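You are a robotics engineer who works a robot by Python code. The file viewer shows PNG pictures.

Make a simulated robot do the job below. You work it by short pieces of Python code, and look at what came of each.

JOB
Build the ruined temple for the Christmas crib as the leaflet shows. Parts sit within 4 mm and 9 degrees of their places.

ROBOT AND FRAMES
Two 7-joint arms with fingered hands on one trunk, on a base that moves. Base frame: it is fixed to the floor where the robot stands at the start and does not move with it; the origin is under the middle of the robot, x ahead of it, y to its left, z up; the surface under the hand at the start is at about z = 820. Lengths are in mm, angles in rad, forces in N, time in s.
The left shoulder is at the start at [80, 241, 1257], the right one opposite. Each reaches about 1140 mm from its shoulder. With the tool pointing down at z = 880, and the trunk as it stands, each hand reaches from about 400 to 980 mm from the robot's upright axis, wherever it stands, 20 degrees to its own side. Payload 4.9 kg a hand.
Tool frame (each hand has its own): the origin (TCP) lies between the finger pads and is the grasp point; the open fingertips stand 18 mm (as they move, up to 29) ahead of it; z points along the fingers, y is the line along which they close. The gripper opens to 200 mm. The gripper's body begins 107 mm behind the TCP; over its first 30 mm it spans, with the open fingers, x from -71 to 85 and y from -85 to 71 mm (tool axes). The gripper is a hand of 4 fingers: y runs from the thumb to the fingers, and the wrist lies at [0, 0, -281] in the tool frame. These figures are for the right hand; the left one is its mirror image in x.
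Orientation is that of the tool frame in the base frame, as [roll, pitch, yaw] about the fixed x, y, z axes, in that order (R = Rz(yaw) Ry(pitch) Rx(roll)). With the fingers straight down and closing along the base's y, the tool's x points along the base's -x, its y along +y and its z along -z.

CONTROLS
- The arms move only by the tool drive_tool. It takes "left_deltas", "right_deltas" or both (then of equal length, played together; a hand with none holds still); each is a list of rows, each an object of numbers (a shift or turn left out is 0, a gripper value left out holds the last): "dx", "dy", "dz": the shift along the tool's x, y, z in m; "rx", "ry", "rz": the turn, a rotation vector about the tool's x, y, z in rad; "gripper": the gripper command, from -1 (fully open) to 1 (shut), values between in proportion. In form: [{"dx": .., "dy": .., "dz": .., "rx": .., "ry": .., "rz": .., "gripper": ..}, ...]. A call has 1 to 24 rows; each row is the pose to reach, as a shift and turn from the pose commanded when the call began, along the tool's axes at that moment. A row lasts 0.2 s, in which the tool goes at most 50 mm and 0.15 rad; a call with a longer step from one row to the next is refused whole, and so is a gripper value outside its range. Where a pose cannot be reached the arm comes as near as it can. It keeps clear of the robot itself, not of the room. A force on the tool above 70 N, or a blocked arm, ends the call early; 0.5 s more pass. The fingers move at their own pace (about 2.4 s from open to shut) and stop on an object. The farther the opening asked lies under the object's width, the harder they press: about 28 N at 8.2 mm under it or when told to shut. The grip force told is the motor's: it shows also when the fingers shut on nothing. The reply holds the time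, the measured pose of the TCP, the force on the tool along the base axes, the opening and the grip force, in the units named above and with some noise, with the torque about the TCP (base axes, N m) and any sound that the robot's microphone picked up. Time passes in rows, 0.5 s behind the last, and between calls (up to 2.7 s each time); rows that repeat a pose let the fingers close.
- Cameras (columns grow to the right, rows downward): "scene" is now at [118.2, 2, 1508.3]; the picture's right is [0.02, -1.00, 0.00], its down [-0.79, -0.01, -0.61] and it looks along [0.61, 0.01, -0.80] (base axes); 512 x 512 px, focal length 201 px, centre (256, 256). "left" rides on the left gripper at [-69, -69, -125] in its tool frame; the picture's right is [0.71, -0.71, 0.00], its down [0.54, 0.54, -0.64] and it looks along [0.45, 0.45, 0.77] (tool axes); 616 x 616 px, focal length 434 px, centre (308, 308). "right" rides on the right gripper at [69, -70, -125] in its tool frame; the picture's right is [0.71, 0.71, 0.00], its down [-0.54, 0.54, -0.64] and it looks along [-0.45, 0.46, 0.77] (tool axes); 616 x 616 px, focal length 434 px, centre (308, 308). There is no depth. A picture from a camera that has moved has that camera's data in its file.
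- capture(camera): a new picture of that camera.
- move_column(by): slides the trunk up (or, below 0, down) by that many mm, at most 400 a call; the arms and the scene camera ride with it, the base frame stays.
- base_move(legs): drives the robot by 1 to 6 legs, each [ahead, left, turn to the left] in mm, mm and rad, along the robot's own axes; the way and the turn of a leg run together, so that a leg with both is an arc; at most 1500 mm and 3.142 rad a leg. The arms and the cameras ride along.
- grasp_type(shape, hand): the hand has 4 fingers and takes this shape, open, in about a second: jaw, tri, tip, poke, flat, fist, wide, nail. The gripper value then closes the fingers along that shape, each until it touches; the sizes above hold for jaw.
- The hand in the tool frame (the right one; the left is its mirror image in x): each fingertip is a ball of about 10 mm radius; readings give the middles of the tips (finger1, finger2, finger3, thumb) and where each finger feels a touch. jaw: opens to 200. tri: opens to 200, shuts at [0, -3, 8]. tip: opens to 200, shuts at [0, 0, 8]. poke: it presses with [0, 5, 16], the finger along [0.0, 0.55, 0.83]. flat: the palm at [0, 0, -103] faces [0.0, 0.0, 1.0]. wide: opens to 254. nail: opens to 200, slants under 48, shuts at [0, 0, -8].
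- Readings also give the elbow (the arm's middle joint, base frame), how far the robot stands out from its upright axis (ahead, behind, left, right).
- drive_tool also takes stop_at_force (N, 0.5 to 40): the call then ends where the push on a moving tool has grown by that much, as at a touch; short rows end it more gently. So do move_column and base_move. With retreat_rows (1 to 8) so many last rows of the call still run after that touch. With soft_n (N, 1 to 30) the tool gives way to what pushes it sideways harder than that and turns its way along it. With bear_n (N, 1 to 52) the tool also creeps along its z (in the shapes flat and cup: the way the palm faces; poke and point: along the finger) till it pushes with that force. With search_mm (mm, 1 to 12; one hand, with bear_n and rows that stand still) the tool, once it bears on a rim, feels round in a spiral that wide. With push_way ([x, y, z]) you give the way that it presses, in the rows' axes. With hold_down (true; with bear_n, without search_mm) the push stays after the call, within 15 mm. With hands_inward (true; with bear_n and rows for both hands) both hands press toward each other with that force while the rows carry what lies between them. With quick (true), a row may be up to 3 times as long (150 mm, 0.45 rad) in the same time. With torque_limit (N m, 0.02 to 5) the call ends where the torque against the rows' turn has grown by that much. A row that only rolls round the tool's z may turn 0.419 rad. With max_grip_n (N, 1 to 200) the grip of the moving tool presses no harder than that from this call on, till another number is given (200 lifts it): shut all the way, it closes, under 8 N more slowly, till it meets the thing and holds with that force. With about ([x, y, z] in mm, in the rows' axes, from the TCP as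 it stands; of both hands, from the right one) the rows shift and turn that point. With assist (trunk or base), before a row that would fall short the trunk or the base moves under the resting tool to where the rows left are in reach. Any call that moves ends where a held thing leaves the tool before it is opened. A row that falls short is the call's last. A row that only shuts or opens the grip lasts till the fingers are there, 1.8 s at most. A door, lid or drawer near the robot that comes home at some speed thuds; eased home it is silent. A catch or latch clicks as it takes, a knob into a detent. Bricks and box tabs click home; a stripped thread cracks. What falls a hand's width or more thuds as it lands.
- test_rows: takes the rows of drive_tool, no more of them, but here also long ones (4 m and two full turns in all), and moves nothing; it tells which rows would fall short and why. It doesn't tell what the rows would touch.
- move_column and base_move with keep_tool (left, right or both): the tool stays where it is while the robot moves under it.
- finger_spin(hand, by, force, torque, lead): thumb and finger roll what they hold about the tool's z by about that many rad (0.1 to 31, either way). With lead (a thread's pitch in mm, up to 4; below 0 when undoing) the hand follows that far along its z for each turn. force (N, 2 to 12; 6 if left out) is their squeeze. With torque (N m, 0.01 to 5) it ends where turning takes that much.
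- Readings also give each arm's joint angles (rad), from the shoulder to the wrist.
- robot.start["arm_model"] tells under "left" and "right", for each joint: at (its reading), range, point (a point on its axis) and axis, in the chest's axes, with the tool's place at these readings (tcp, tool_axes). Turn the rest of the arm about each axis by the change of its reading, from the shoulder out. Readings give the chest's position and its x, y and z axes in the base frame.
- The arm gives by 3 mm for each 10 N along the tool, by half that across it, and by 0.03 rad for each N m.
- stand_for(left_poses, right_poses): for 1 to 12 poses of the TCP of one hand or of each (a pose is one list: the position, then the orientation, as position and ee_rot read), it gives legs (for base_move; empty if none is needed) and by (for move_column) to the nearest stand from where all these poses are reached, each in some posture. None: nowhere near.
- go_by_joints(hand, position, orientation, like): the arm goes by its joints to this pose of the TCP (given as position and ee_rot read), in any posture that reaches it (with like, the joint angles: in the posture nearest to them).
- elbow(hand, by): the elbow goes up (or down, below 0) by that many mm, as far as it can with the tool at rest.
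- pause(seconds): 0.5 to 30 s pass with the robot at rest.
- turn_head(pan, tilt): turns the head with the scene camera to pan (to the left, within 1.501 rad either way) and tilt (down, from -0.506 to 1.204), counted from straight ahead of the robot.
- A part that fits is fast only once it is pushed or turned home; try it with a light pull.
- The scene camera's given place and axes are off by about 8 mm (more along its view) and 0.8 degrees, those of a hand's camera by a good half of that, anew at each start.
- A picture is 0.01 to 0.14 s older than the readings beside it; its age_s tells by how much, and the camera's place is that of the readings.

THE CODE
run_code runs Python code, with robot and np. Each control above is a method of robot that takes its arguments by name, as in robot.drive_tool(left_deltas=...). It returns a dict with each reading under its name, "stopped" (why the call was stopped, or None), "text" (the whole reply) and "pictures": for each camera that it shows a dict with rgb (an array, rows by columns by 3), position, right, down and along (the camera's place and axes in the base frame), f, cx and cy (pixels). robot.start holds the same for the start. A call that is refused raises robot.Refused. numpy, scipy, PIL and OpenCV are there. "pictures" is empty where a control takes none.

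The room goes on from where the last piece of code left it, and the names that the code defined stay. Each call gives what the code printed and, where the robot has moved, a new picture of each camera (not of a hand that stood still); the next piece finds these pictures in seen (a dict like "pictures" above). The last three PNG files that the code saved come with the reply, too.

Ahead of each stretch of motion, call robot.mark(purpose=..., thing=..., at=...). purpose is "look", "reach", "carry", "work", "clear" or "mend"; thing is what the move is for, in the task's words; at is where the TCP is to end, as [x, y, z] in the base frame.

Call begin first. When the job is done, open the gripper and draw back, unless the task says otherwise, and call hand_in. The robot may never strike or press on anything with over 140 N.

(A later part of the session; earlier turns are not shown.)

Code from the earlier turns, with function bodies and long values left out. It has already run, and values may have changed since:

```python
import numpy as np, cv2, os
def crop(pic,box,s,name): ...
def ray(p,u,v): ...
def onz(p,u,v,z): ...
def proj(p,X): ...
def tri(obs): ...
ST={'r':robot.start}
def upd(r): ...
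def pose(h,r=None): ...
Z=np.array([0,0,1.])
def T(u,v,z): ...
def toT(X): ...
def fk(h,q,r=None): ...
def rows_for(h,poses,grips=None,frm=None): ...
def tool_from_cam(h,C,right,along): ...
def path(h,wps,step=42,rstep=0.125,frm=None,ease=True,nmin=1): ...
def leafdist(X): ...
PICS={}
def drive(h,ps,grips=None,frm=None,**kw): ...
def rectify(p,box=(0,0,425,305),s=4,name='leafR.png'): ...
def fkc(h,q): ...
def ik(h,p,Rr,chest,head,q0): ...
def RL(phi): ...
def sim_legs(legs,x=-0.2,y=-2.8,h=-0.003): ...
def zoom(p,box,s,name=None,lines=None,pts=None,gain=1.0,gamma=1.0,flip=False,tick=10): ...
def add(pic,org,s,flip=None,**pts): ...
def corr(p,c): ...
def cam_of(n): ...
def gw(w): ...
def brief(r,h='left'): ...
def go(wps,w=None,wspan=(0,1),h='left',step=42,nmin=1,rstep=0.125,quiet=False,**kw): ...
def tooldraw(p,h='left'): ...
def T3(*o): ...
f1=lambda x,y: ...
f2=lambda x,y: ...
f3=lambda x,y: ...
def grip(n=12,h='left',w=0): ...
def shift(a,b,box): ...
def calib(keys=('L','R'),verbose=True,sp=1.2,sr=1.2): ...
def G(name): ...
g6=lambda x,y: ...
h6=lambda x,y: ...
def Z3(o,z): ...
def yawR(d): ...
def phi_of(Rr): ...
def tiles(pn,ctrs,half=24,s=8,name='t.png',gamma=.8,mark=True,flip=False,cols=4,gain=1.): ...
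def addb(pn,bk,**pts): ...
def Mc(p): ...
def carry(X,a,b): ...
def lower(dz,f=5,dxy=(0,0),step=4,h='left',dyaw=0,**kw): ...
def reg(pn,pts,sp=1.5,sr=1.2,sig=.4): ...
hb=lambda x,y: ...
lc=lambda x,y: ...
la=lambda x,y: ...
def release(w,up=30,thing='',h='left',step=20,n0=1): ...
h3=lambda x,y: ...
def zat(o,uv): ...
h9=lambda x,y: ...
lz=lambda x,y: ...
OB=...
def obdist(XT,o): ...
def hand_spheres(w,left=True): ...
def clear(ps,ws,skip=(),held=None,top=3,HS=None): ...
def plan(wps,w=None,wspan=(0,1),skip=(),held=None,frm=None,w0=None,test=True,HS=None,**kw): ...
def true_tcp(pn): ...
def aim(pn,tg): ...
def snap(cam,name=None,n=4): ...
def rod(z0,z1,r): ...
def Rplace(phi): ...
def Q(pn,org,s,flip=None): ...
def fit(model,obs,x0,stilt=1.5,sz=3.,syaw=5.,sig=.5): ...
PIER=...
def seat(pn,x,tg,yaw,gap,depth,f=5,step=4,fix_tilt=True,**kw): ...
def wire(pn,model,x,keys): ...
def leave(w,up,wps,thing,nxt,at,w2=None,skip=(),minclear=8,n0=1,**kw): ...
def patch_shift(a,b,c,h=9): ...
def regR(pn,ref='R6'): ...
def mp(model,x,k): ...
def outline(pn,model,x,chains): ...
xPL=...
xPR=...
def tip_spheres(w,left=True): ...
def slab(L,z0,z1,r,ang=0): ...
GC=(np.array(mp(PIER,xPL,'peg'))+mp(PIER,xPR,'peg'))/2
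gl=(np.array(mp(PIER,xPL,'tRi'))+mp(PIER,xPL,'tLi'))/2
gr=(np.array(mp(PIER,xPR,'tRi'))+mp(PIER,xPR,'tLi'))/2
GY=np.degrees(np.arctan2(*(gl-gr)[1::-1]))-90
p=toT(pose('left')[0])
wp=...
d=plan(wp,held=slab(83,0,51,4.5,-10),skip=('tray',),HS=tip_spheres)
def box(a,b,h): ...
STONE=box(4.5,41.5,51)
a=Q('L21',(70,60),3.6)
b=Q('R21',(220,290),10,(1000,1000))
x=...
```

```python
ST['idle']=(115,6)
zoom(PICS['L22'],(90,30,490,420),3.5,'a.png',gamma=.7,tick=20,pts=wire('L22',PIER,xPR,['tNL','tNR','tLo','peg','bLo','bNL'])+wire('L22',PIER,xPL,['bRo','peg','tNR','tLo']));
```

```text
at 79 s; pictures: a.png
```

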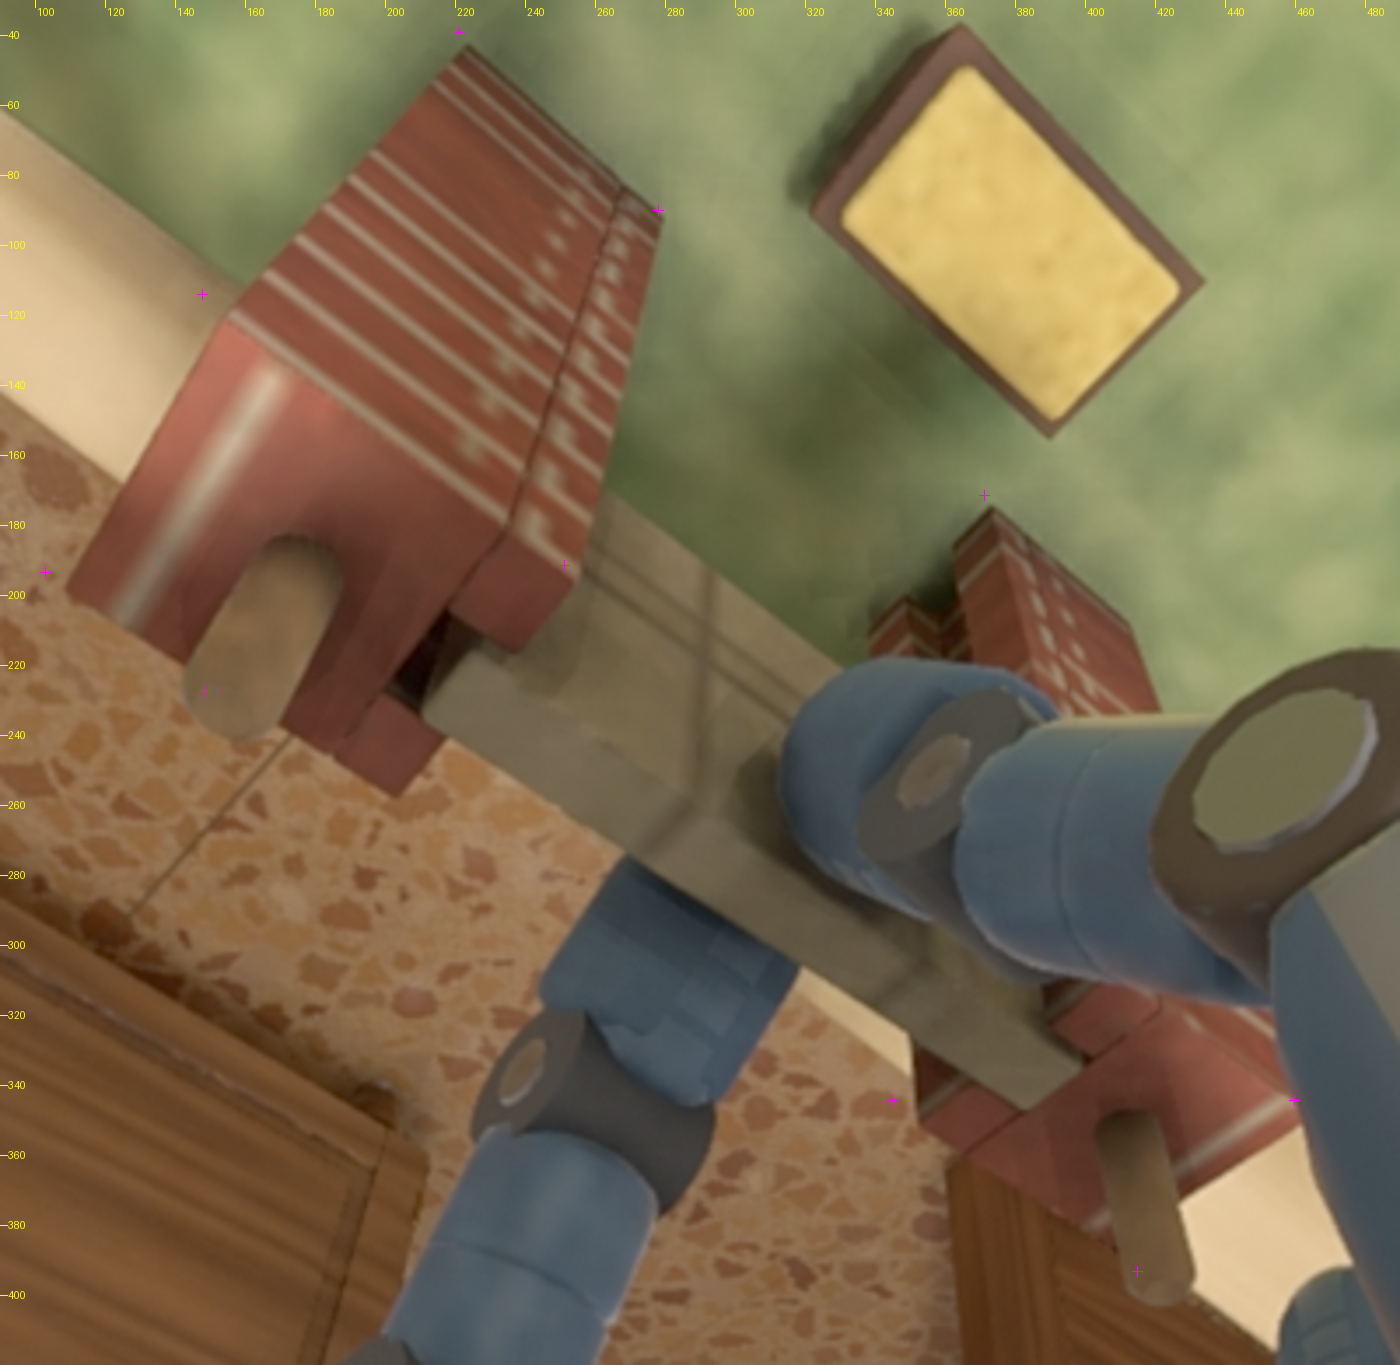

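```python
a=Q('L22',(90,30),3.5)
reg('L22',{mp(PIER,xPR,'tNL'):a(227,316)[1:],mp(PIER,xPR,'tNR'):a(65,592)[1:],mp(PIER,xPR,'tLo'):a(577,586)[1:],mp(PIER,xPR,'bNL'):a(467,44)[1:],mp(PIER,xPR,'bLo'):a(665,217)[1:],mp(PIER,xPL,'bRo'):a(992,506)[1:],mp(PIER,xPL,'tLo'):a(919,1122)[1:],mp(PIER,xPL,'peg'):a(1163,1295)[1:]})
tt=true_tcp('L22');print(tt)
x=fit(STONE,[('tNR',a(470,648)),('tFR',a(422,711)),('tNL',a(1084,1066)),('tFL',a(1028,1110))],(831,-543,919,5),stilt=.5,sz=1.5)
Rr=pose('left')[1];dxy=GC[:2]-x[:2];print(dxy)
for z in(925,921,917): plan([(T(*(tt[:2]+dxy),z),Rr)],frm=(T(*tt),Rr),w0=6,HS=tip_spheres,step=10)
```

```text
L22 dpos [ 1.17 -2.35 -2.36] drot [0.1  1.72 3.32] res [-1.3 -0.1 -1.1  0.7  2.6 -0.   0.7 -0.2  1.2  1.2  1.  -0.2 -2.1 -0.7 -0.2 -0.6]
[ 832.14 -539.79  964.12]
fit [ 832.41 -540.9   915.72    4.6     0.02    0.11] +- [0.53 0.57 0.56 0.29 0.48 0.45] res [ 0.4 -0.3 -0.5  0.3  0.2  0.3 -0.1 -0.2]
[-0.59 -2.25]
clearance [('PR', (4.7, 4)), ('PRpeg', (6.4, 4)), ('PL', (7.2, 4))] rows 5
clearance [('PR', (2.6, 5)), ('PRpeg', (4.5, 5)), ('PL', (4.8, 5))] rows 6
clearance [('PR', (0.3, 5)), ('PRpeg', (2.3, 5)), ('PL', (2.6, 5))] rows 6
at 79 s; pictures: none, as the robot has not moved
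```

```python
r=lower(42,2.5,(-0.5,-1.8),step=4.7)
snap('right','R23')
if not r['stopped']:
    p,Rr=pose('left');robot.mark(purpose='clear',thing='stone wall',at=(p+Z*120).tolist())
    r=drive('left',[(p,Rr)]+path('left',[(p+Z*120,Rr)],step=30)[0],[gw(36)]+[None]*30);ST['wleft']=36;brief(r)
    snap('right','R24');snap('left','L24');print(regR('R24'))
    zoom(PICS['R24'],(210,195,340,345),7,'b.png',flip=True,gamma=.7);zoom(PICS['L24'],(160,20,480,280),4.5,'c.png',gamma=.7,tick=20)
zoom(PICS['R23'],(190,200,350,390),6,'a.png',flip=True,gamma=.7);
```

```text
t=81.3 left T=[ 831.32 -538.24  926.  ] phi=44.53 tilt=[0.9  0.22] w=5.5 gf=12.4 F=[ 0.41 -0.03  0.4 ] Tq=[ 0.04 -0.    0.01]
    left_fingertips: [[-114.6, -0.2, 6.0], [0.2, 12.8, 7.4], [116.6, 0.0, 6.2], [-0.2, -11.6, 7.5]]
    left_touch: [-, [-0.3, 5.2, 7.8], -, [1.3, -5.4, 7.4]]
    left_joint angles: [0.239, 1.485, -1.562, 1.197, 1.471, -1.536, 0.99]
t=84.2 left T=[ 831.16 -538.72 1046.3 ] phi=44.53 tilt=[0.89 0.16] w=36.4 gf=0.1 F=[-0.26 -0.44  0.  ] Tq=[-0.01  0.   -0.01]
    left_fingertips: [[-145.9, -0.2, -13.4], [0.2, 27.6, 8.7], [141.9, 1.1, -10.9], [-0.4, -28.5, 8.5]]
    left_joint angles: [0.237, 1.627, -1.48, 1.192, 1.571, -1.665, 0.988]
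('side shift', array([-0.04,  0.26], dtype=float32), array([0.28, 0.13], dtype=float32), 7)
at 84 s; pictures: scene, left, b.png, c.png, a.png
```

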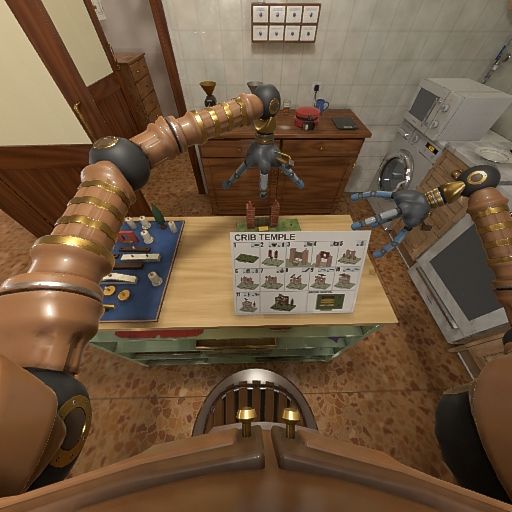

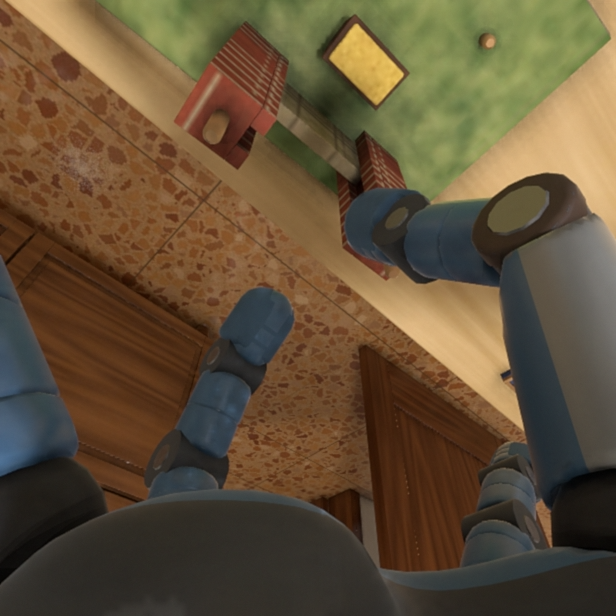

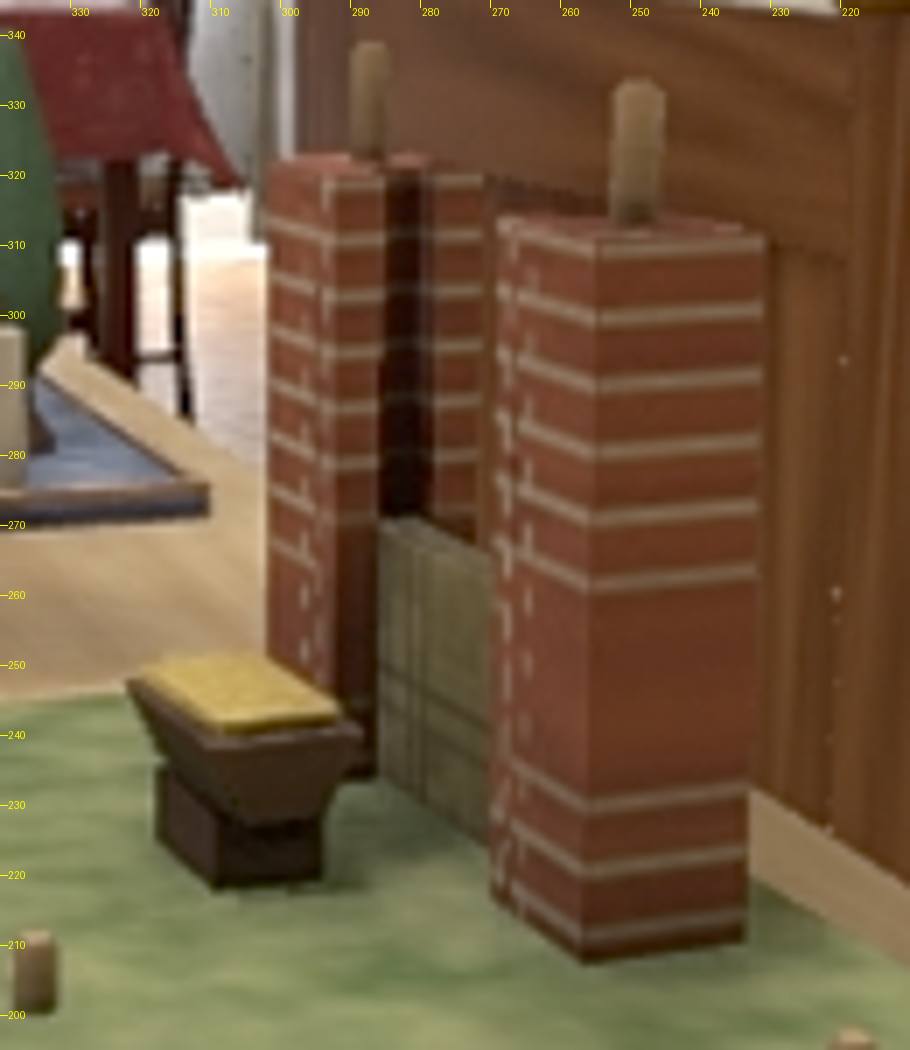

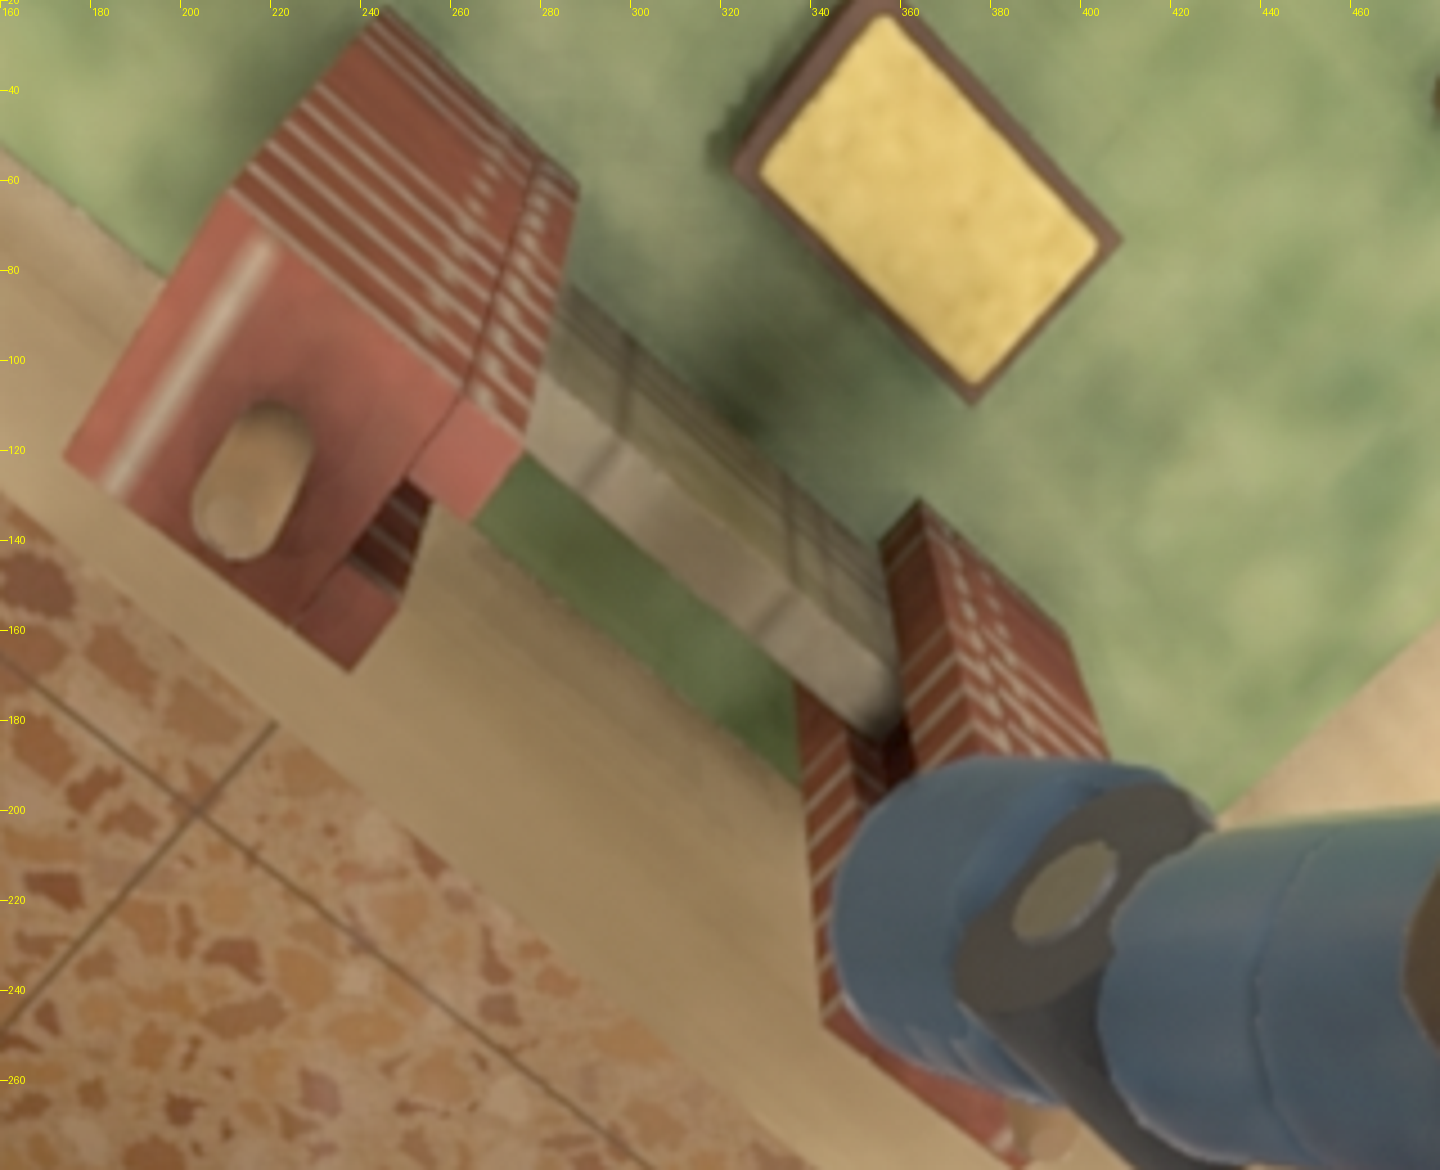

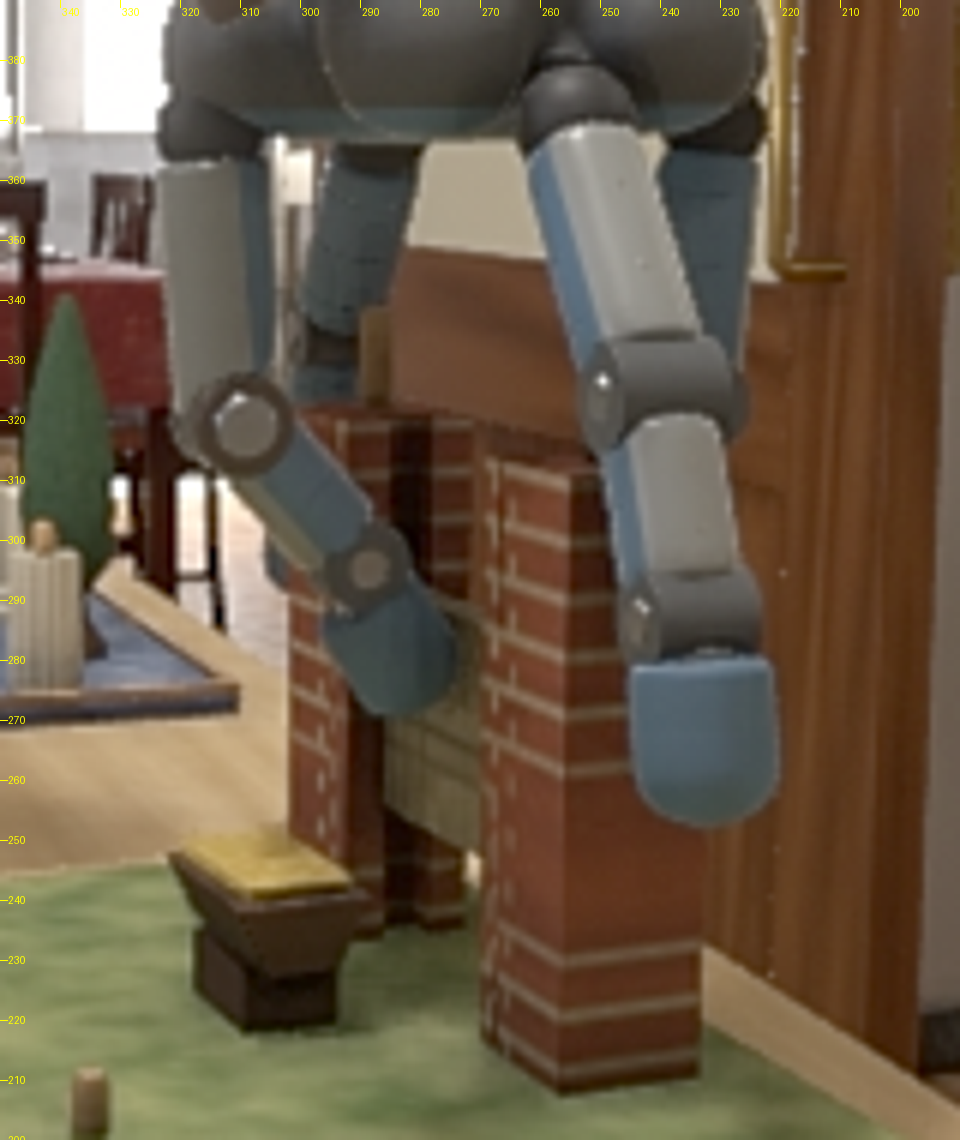

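```python
ST['idle']=(144,-11);OB['WALL']=(831.8,-543.1,4.5,42,4.7,844,961,0)
wp=[(T(815,-400,1060),RL(45)),(T(765,-30,1040),RL(45.5)),(T(755,50,990),RL(45.5)),(T(754.7,56.4,950),RL(45.5))]
d=plan(wp,HS=tip_spheres);assert d>10
robot.mark(purpose='reach',thing='window wall',at=T(754.7,56.4,895).tolist())
r=go(wp);snap('left','L25');zoom(PICS['L25'],(200,90,440,350),5,'a.png',gamma=.8);
```

```text
clearance [('window', (40.0, 16)), ('PLpeg', (47.0, 1)), ('drum2', (53.6, 16))] rows 17
t=88.5 left T=[752.19  56.1  950.  ] phi=45.51 tilt=[0.26 0.  ] w=36.4 gf=0.1 F=[-0.88  1.14  0.3 ] Tq=[ 0.01 -0.01 -0.02]
    left_fingertips: [[-145.9, -0.2, -13.4], [0.2, 27.6, 8.7], [141.9, 1.1, -10.9], [-0.4, -28.5, 8.5]]
    left_joint angles: [1.185, 1.494, -1.529, 1.426, 1.485, -1.592, 0.286]
at 89 s; pictures: scene, left, a.png
```

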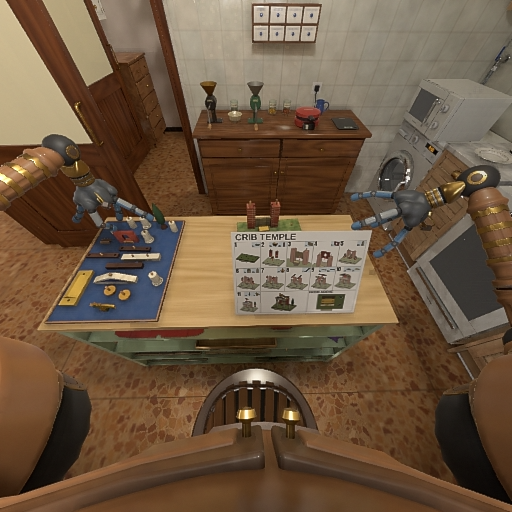

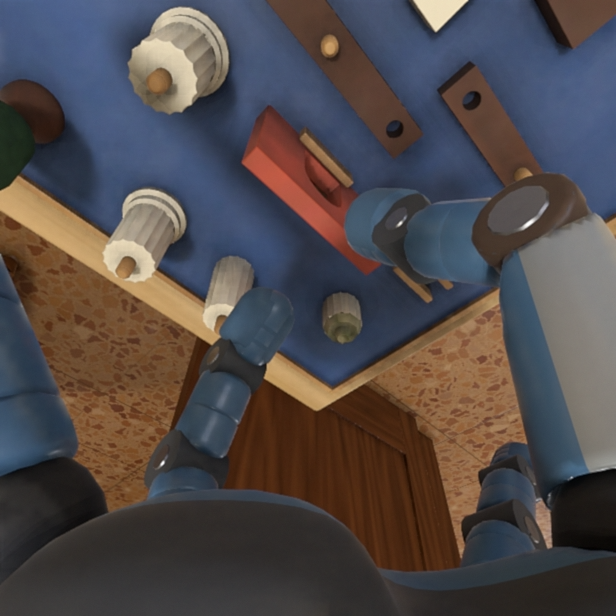

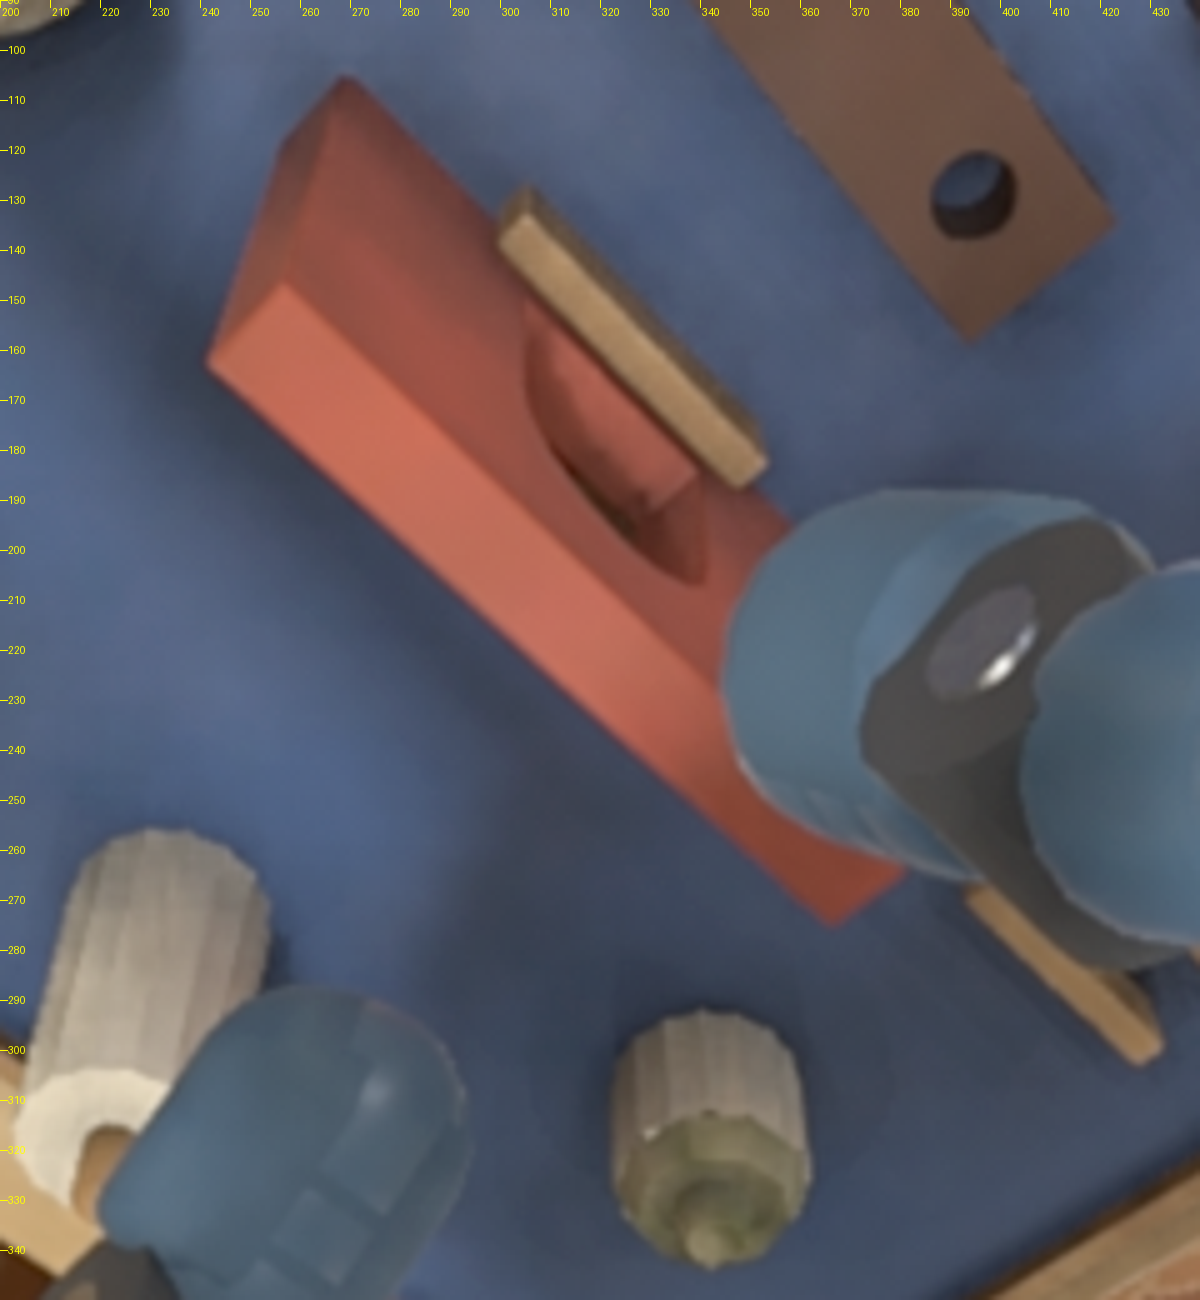

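```python
a=Q('L25',(200,90),5)
reg('L25',dict(wNR=a(285,283)[1:],wFR=a(205,363)[1:],wFL=a(831,929)[1:],wbNR=a(346,73)[1:],b1L=a(974,195)[1:],stT=a(706,1245)[1:]))
WIN=box(4.6,41.7,65)
x=fit(WIN,[('tNR',a(285,283)),('tFR',a(205,363)),('tFL',a(831,929)),('bNR',a(346,73)),('bFR',a(279,150))],(754.7,56.4,828,.5),stilt=.4,sz=1)
c=np.array(mp(WIN,x,'tNR'))/2+np.array(mp(WIN,x,'tFL'))/2
wp=[(aim('L25',(c[0],c[1]-.5,c[2]+1.5)),RL(45+x[3]))];assert plan(wp,step=22,HS=tip_spheres)>3
r=go(wp,step=22);r=grip(12);snap('left','L26');ST['Rg']=pose('left')[1];ST['dphi']=phi_of(ST['Rg'])-x[3]
```

```text
L25 dpos [ 0.98  0.14 -1.78] drot [-1.37  1.67  0.41] res [-1.8 -0.7  0.3  0.1  0.2 -0.3  1.8  1.  -0.3 -0.   0.2  0.2]
fit [755.35  56.86 828.93   0.15  -0.61  -0.46] +- [0.27 0.21 0.56 0.22 0.2  0.18] res [-1.   0.7  1.1 -0.3 -0.1 -0.1 -1.1  1.1  1.1 -1.7]
clearance [('window', (10.9, 2)), ('drum2', (19.2, 3)), ('colB', (26.9, 3))] rows 4
t=89.8 left T=[752.74  57.08 899.  ] phi=45.45 tilt=[-0.04  0.46] w=36.4 gf=0.1 F=[ 0.42  1.23 -0.4 ] Tq=[0.01 0.03 0.  ]
    left_fingertips: [[-145.9, -0.2, -13.4], [0.2, 27.6, 8.7], [141.9, 1.1, -10.9], [-0.4, -28.5, 8.5]]
    left_joint angles: [1.178, 1.433, -1.578, 1.403, 1.428, -1.539, 0.276]
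t=91.7 left T=[752.86  57.14 899.2 ] phi=45.45 tilt=[-0.04  0.46] w=6.6 gf=12.1 F=[0.82 0.57 0.1 ] Tq=[0.   0.01 0.02]
    left_mean force: [0.03, -0.07, 0.25]
    left_fingertips: [[-135.4, -0.8, -4.1], [0.0, 12.1, 8.2], [129.2, 0.3, -0.1], [0.6, -11.3, 7.2]]
    left_touch: [-, [-0.3, 4.4, 7.5], -, [0.2, -5.1, 7.0]]
    left_joint angles: [1.18, 1.433, -1.578, 1.405, 1.428, -1.539, 0.276]
at 92 s; pictures: scene, left
```

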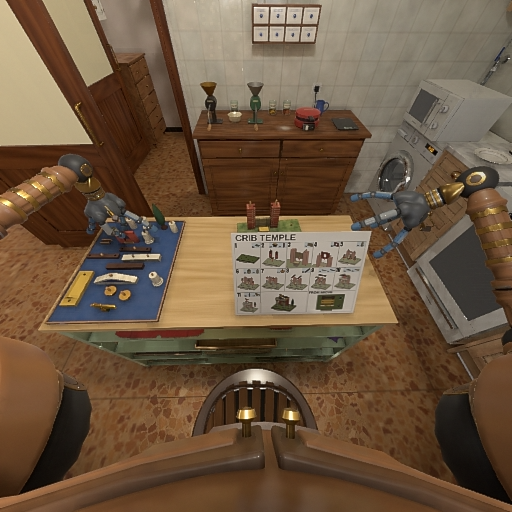

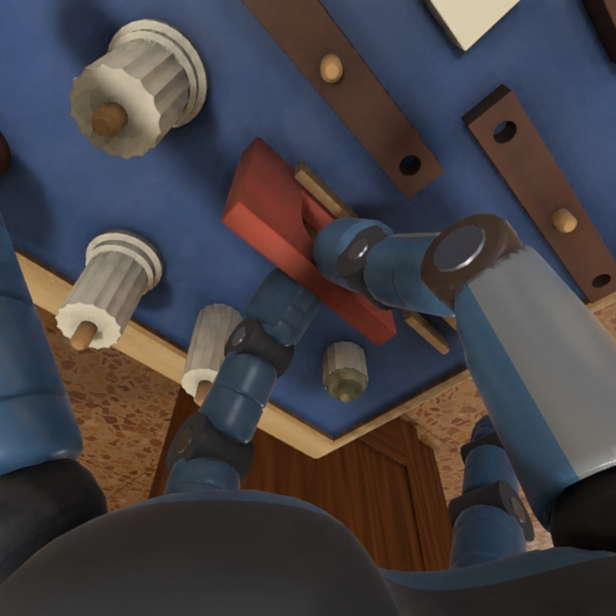

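```python
ST['idle']=(120,4);OB.pop('window');ph=GY+ST['dphi']
p=toT(pose('left')[0])
wp=[(T(p[0],p[1],925),Rplace(45.45)),(T(p[0],p[1]-2,985),Rplace(45.5)),(T(760,-30,1055),Rplace(46.5)),(T(805,-350,1088),Rplace(ph)),(T(828,-525,1083),Rplace(ph)),(T(831.8,-540.5,1045),Rplace(ph))]
d=plan(wp,held=slab(83,3,68,4.5,0),skip=('tray',),HS=tip_spheres);assert d>3
robot.mark(purpose='carry',thing='window wall',at=T(831.8,-543,964).tolist())
r=go(wp);snap('left','L27');snap('right','R27');print(regR('R27'))
zoom(PICS['L27'],(130,10,470,370),4,'a.png',gamma=.75,tick=20);zoom(PICS['R27'],(220,295,320,395),10,'b.png',flip=True,gamma=.7);
```

```text
clearance [('PLpeg', (4.3, 17)), ('PR', (9.3, 18)), ('PL', (9.9, 18))] rows 19
t=96.0 left T=[ 830.51 -541.88 1045.9 ] phi=49.92 tilt=[-0.45  0.13] w=6.6 gf=12.1 F=[-0.38 -0.5   0.1 ] Tq=[-0.02 -0.06 -0.02]
    left_fingertips: [[-116.2, 0.5, 7.1], [0.0, 12.1, 8.2], [124.0, 0.0, 4.4], [0.6, -11.3, 7.2]]
    left_touch: [-, [-0.3, 4.0, 7.4], -, [-0.8, -5.1, 6.8]]
    left_joint angles: [0.22, 1.637, -1.492, 1.159, 1.602, -1.67, 1.068]
('side shift', array([-0.06,  0.07], dtype=float32), array([0.22, 0.09], dtype=float32), 7)
at 96 s; pictures: scene, left, a.png, b.png
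```

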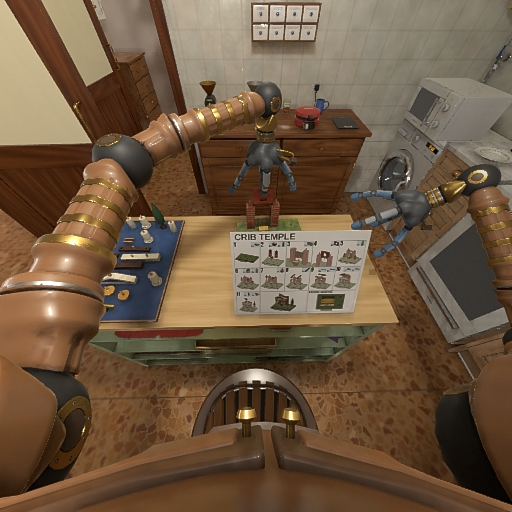

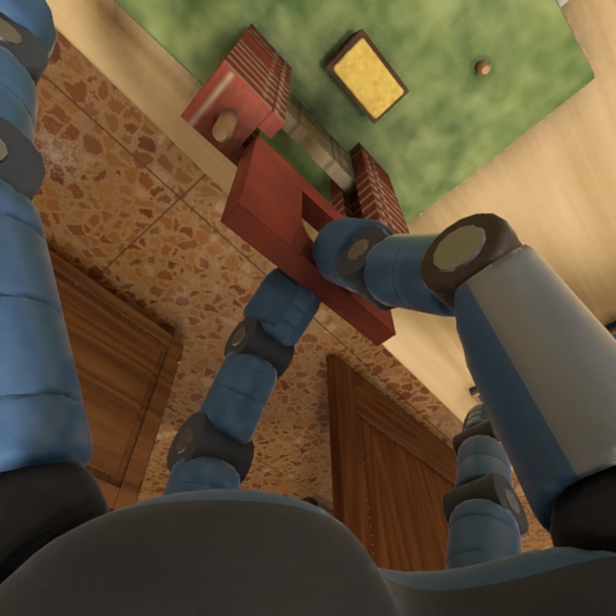

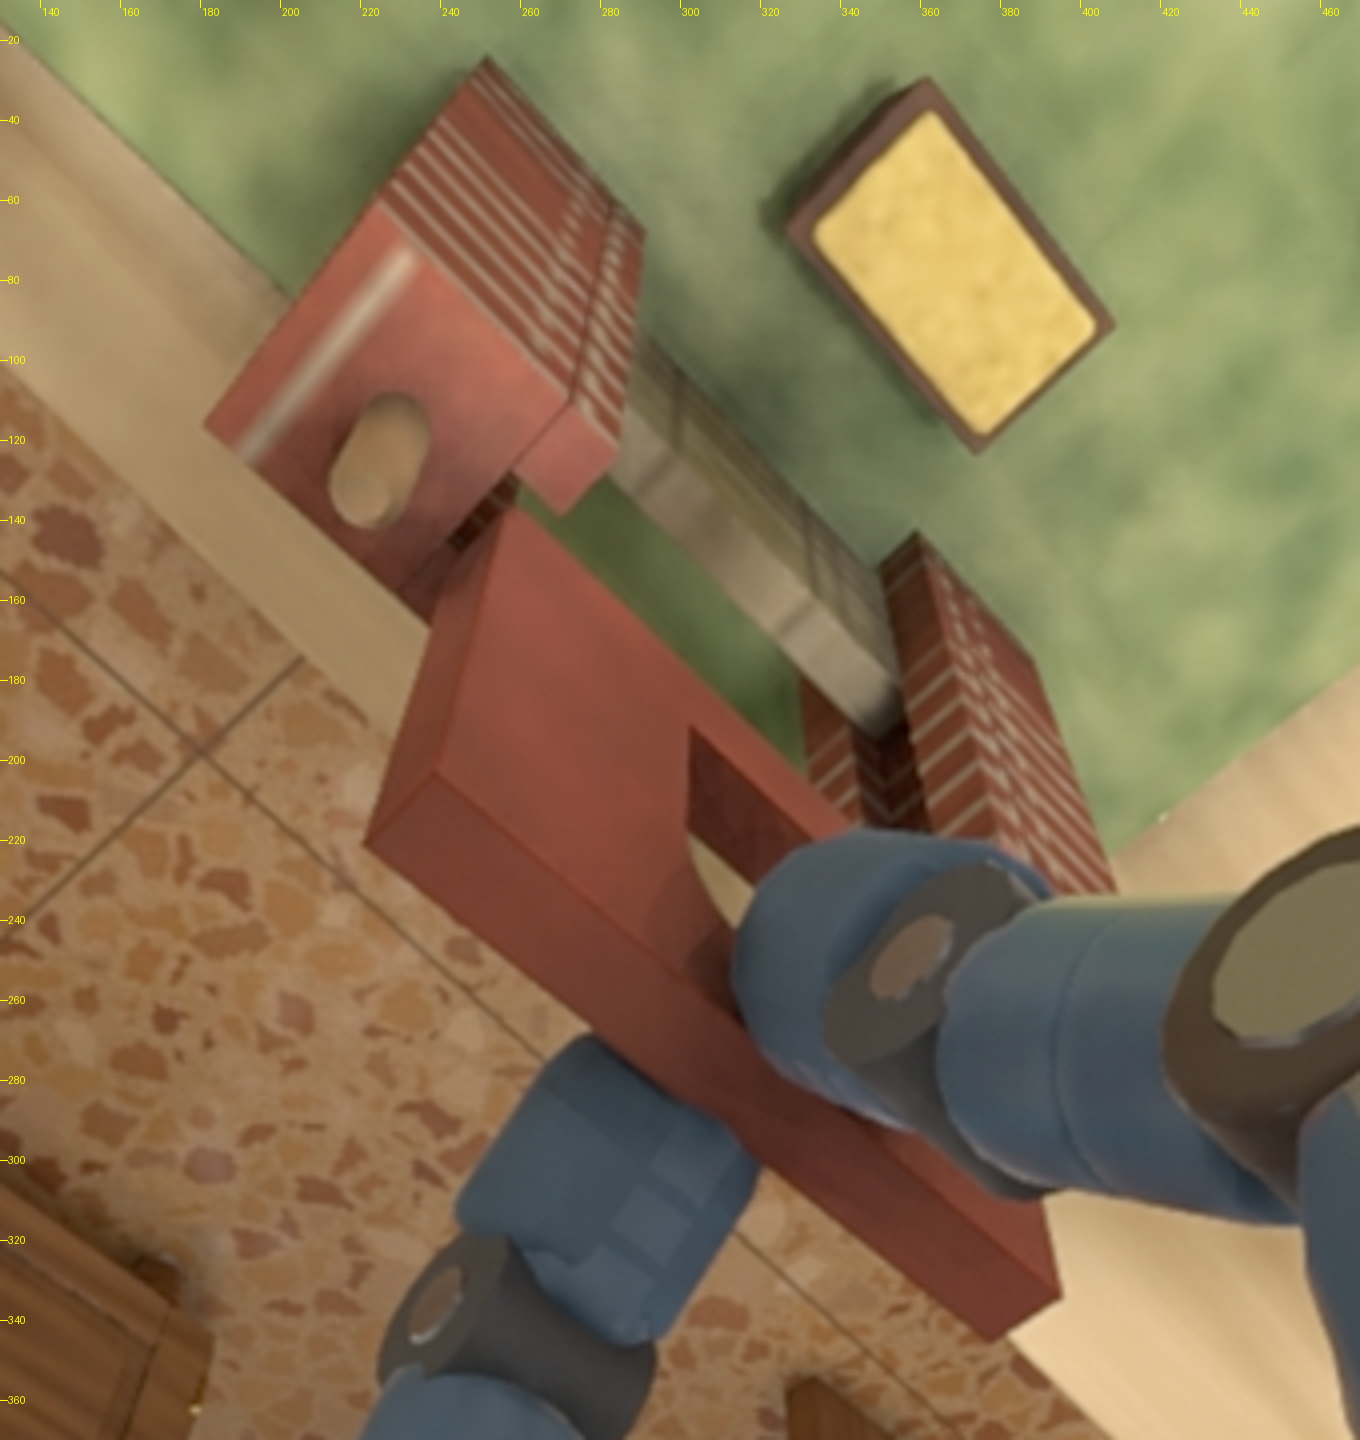

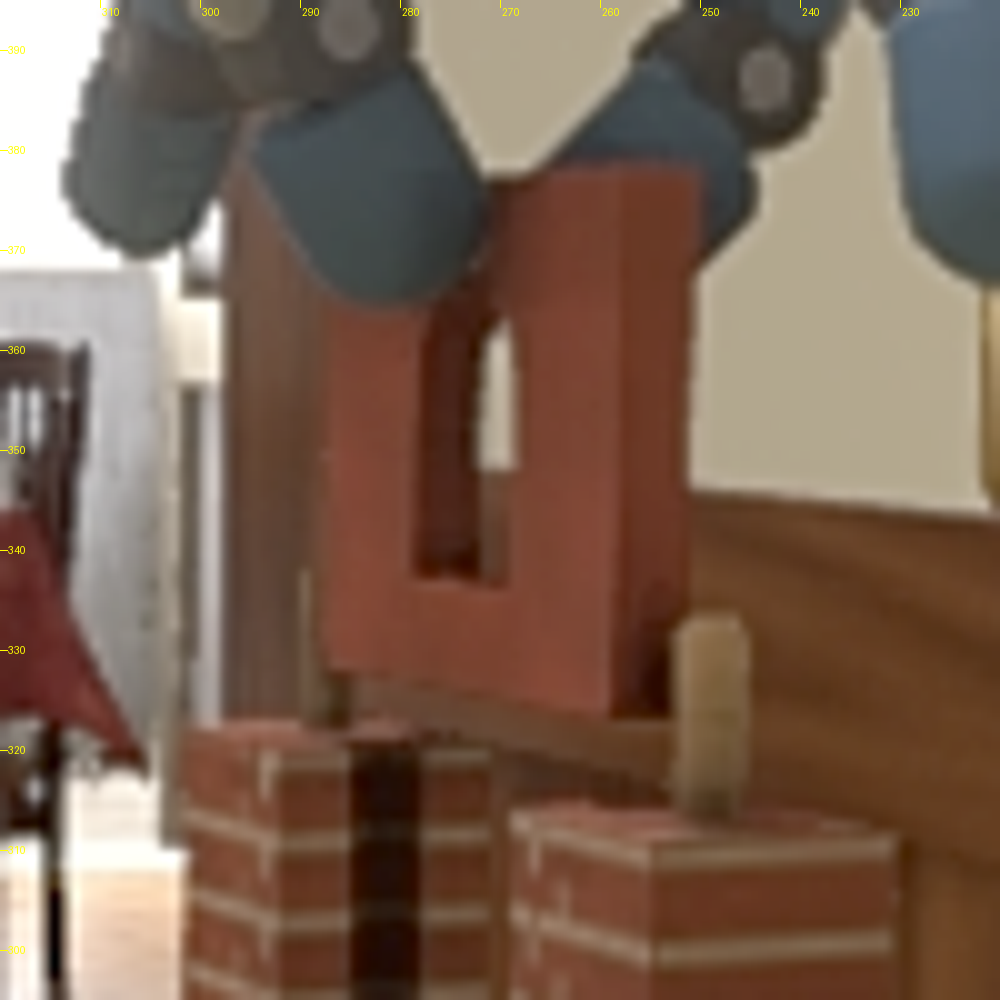

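```python
a=Q('L27',(130,10),4);b=Q('R27',(220,295),10,(1000,1000))
reg('L27',{mp(PIER,xPR,'tNL'):a(377,203)[1:],mp(PIER,xPR,'tNR'):a(203,425)[1:],mp(PIER,xPR,'tLo'):a(620,452)[1:],mp(PIER,xPR,'tLi'):a(562,516)[1:],mp(PIER,xPR,'peg'):a(361,502)[1:],mp(PIER,xPR,'bLo'):a(646,232)[1:],mp(PIER,xPR,'bNL'):a(487,56)[1:],mp(PIER,xPL,'bRo'):a(917,530)[1:],mp(PIER,xPL,'bNR'):a(1035,660)[1:]})
x=fit(WIN,[('bNR',a(511,504)),('tNR',a(436,771)),('tFR',a(362,845)),('tNL',a(1063,1296)),('tFL',a(990,1342)),('bNL',b(322,666)),('bNR',b(611,717)),('tFR',b(703,163)),('tNR',b(621,163))],(831,-543,977,5))
assert abs(x[0]-GC[0])<4 and abs(x[1]-GC[1])<4 and abs(x[3]-GY)<3
r=seat('L27',x,GC,GY,x[2]-969,969-895.4+4,f=3.5,step=4)
snap('left','L28');snap('right','R28');print(regR('R28'))
zoom(PICS['R28'],(210,195,340,345),7,'b.png',flip=True,gamma=.7);
```

```text
L27 dpos [ 0.14 -1.67 -0.73] drot [-0.91  0.48  1.4 ] res [-0.8  0.1 -0.5 -0.1 -0.3  0.9 -0.3  0.3  1.  -1.2  0.7  0.6  0.5 -0.2 -0.1 -0.2 -0.   0. ]
fit [ 830.12 -543.2   978.21    4.92    0.73    0.14] +- [0.23 0.2  0.22 0.15 0.21 0.17] res [-0.3 -0.1 -0.6  0.4  0.7 -0.4 -0.5  0.2  0.5 -0.2 -0.1  0.6  0.1  0.1  1.  -0.4 -0.3 -0.2]
shift [ 0.85 -0.11  0.  ] z start 1045.9
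STOPPED: stopped in row 5 (left hand): the force on the tool changed by as much as was asked; the commanded pose now lies on the row's line, as far along as the tool got
t=97.6 left T=[ 831.04 -542.8  1036.1 ] phi=49.52 tilt=[0.52 0.39] w=6.6 gf=11.7 F=[-0.51 -0.88  0.3 ] Tq=[-0.01 -0.02 -0.02]
    left_fingertips: [[-116.2, 0.5, 7.1], [0.0, 12.1, 8.2], [124.0, 0.0, 4.4], [0.6, -11.3, 7.2]]
    left_touch: [-, [-0.2, 4.7, 7.4], -, [0.2, -5.3, 6.8]]
    left_joint angles: [0.223, 1.623, -1.497, 1.173, 1.576, -1.655, 1.068]
    stopped in row 5 (left hand): the force on the tool changed by as much as was asked; the commanded pose now lies on the row's line, as far along as the tool got
sank 9.800000000000182 foot z ~ 968.4070189629863
('side shift', array([0.18, 0.51], dtype=float32), array([0.25, 0.19], dtype=float32), 7)
at 98 s; pictures: scene, left, b.png
```

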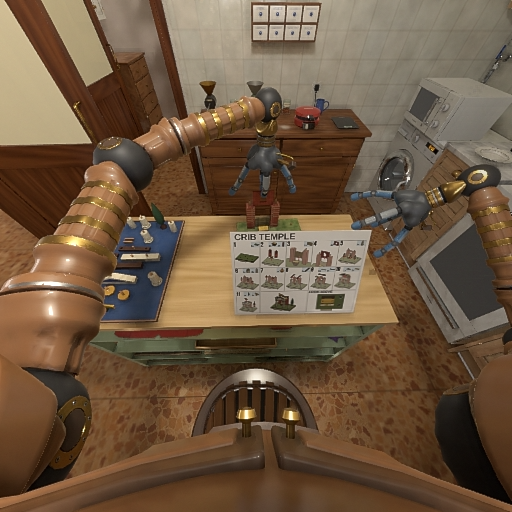

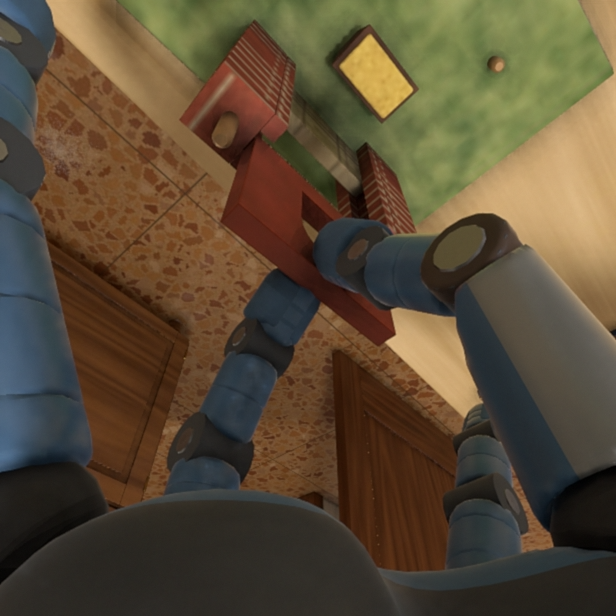

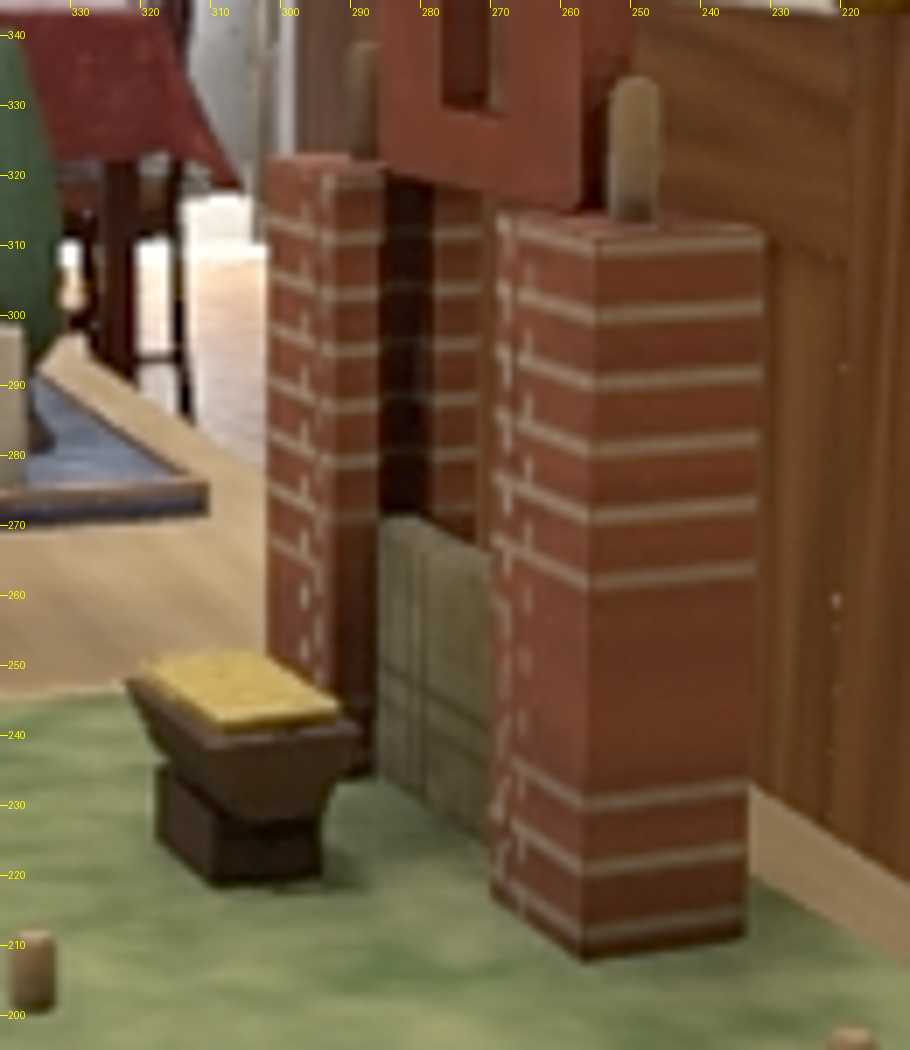

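```python
zoom(PICS['L28'],(170,50,320,240),7,'a.png',gamma=.6);zoom(PICS['R28'],(240,305,300,335),20,'b.png',flip=True,gamma=.6,tick=5);zoom(PICS['R24'],(240,305,300,335),20,'c.png',flip=True,gamma=.6,tick=5);
```

```text
at 98 s; pictures: a.png, b.png, c.png
```

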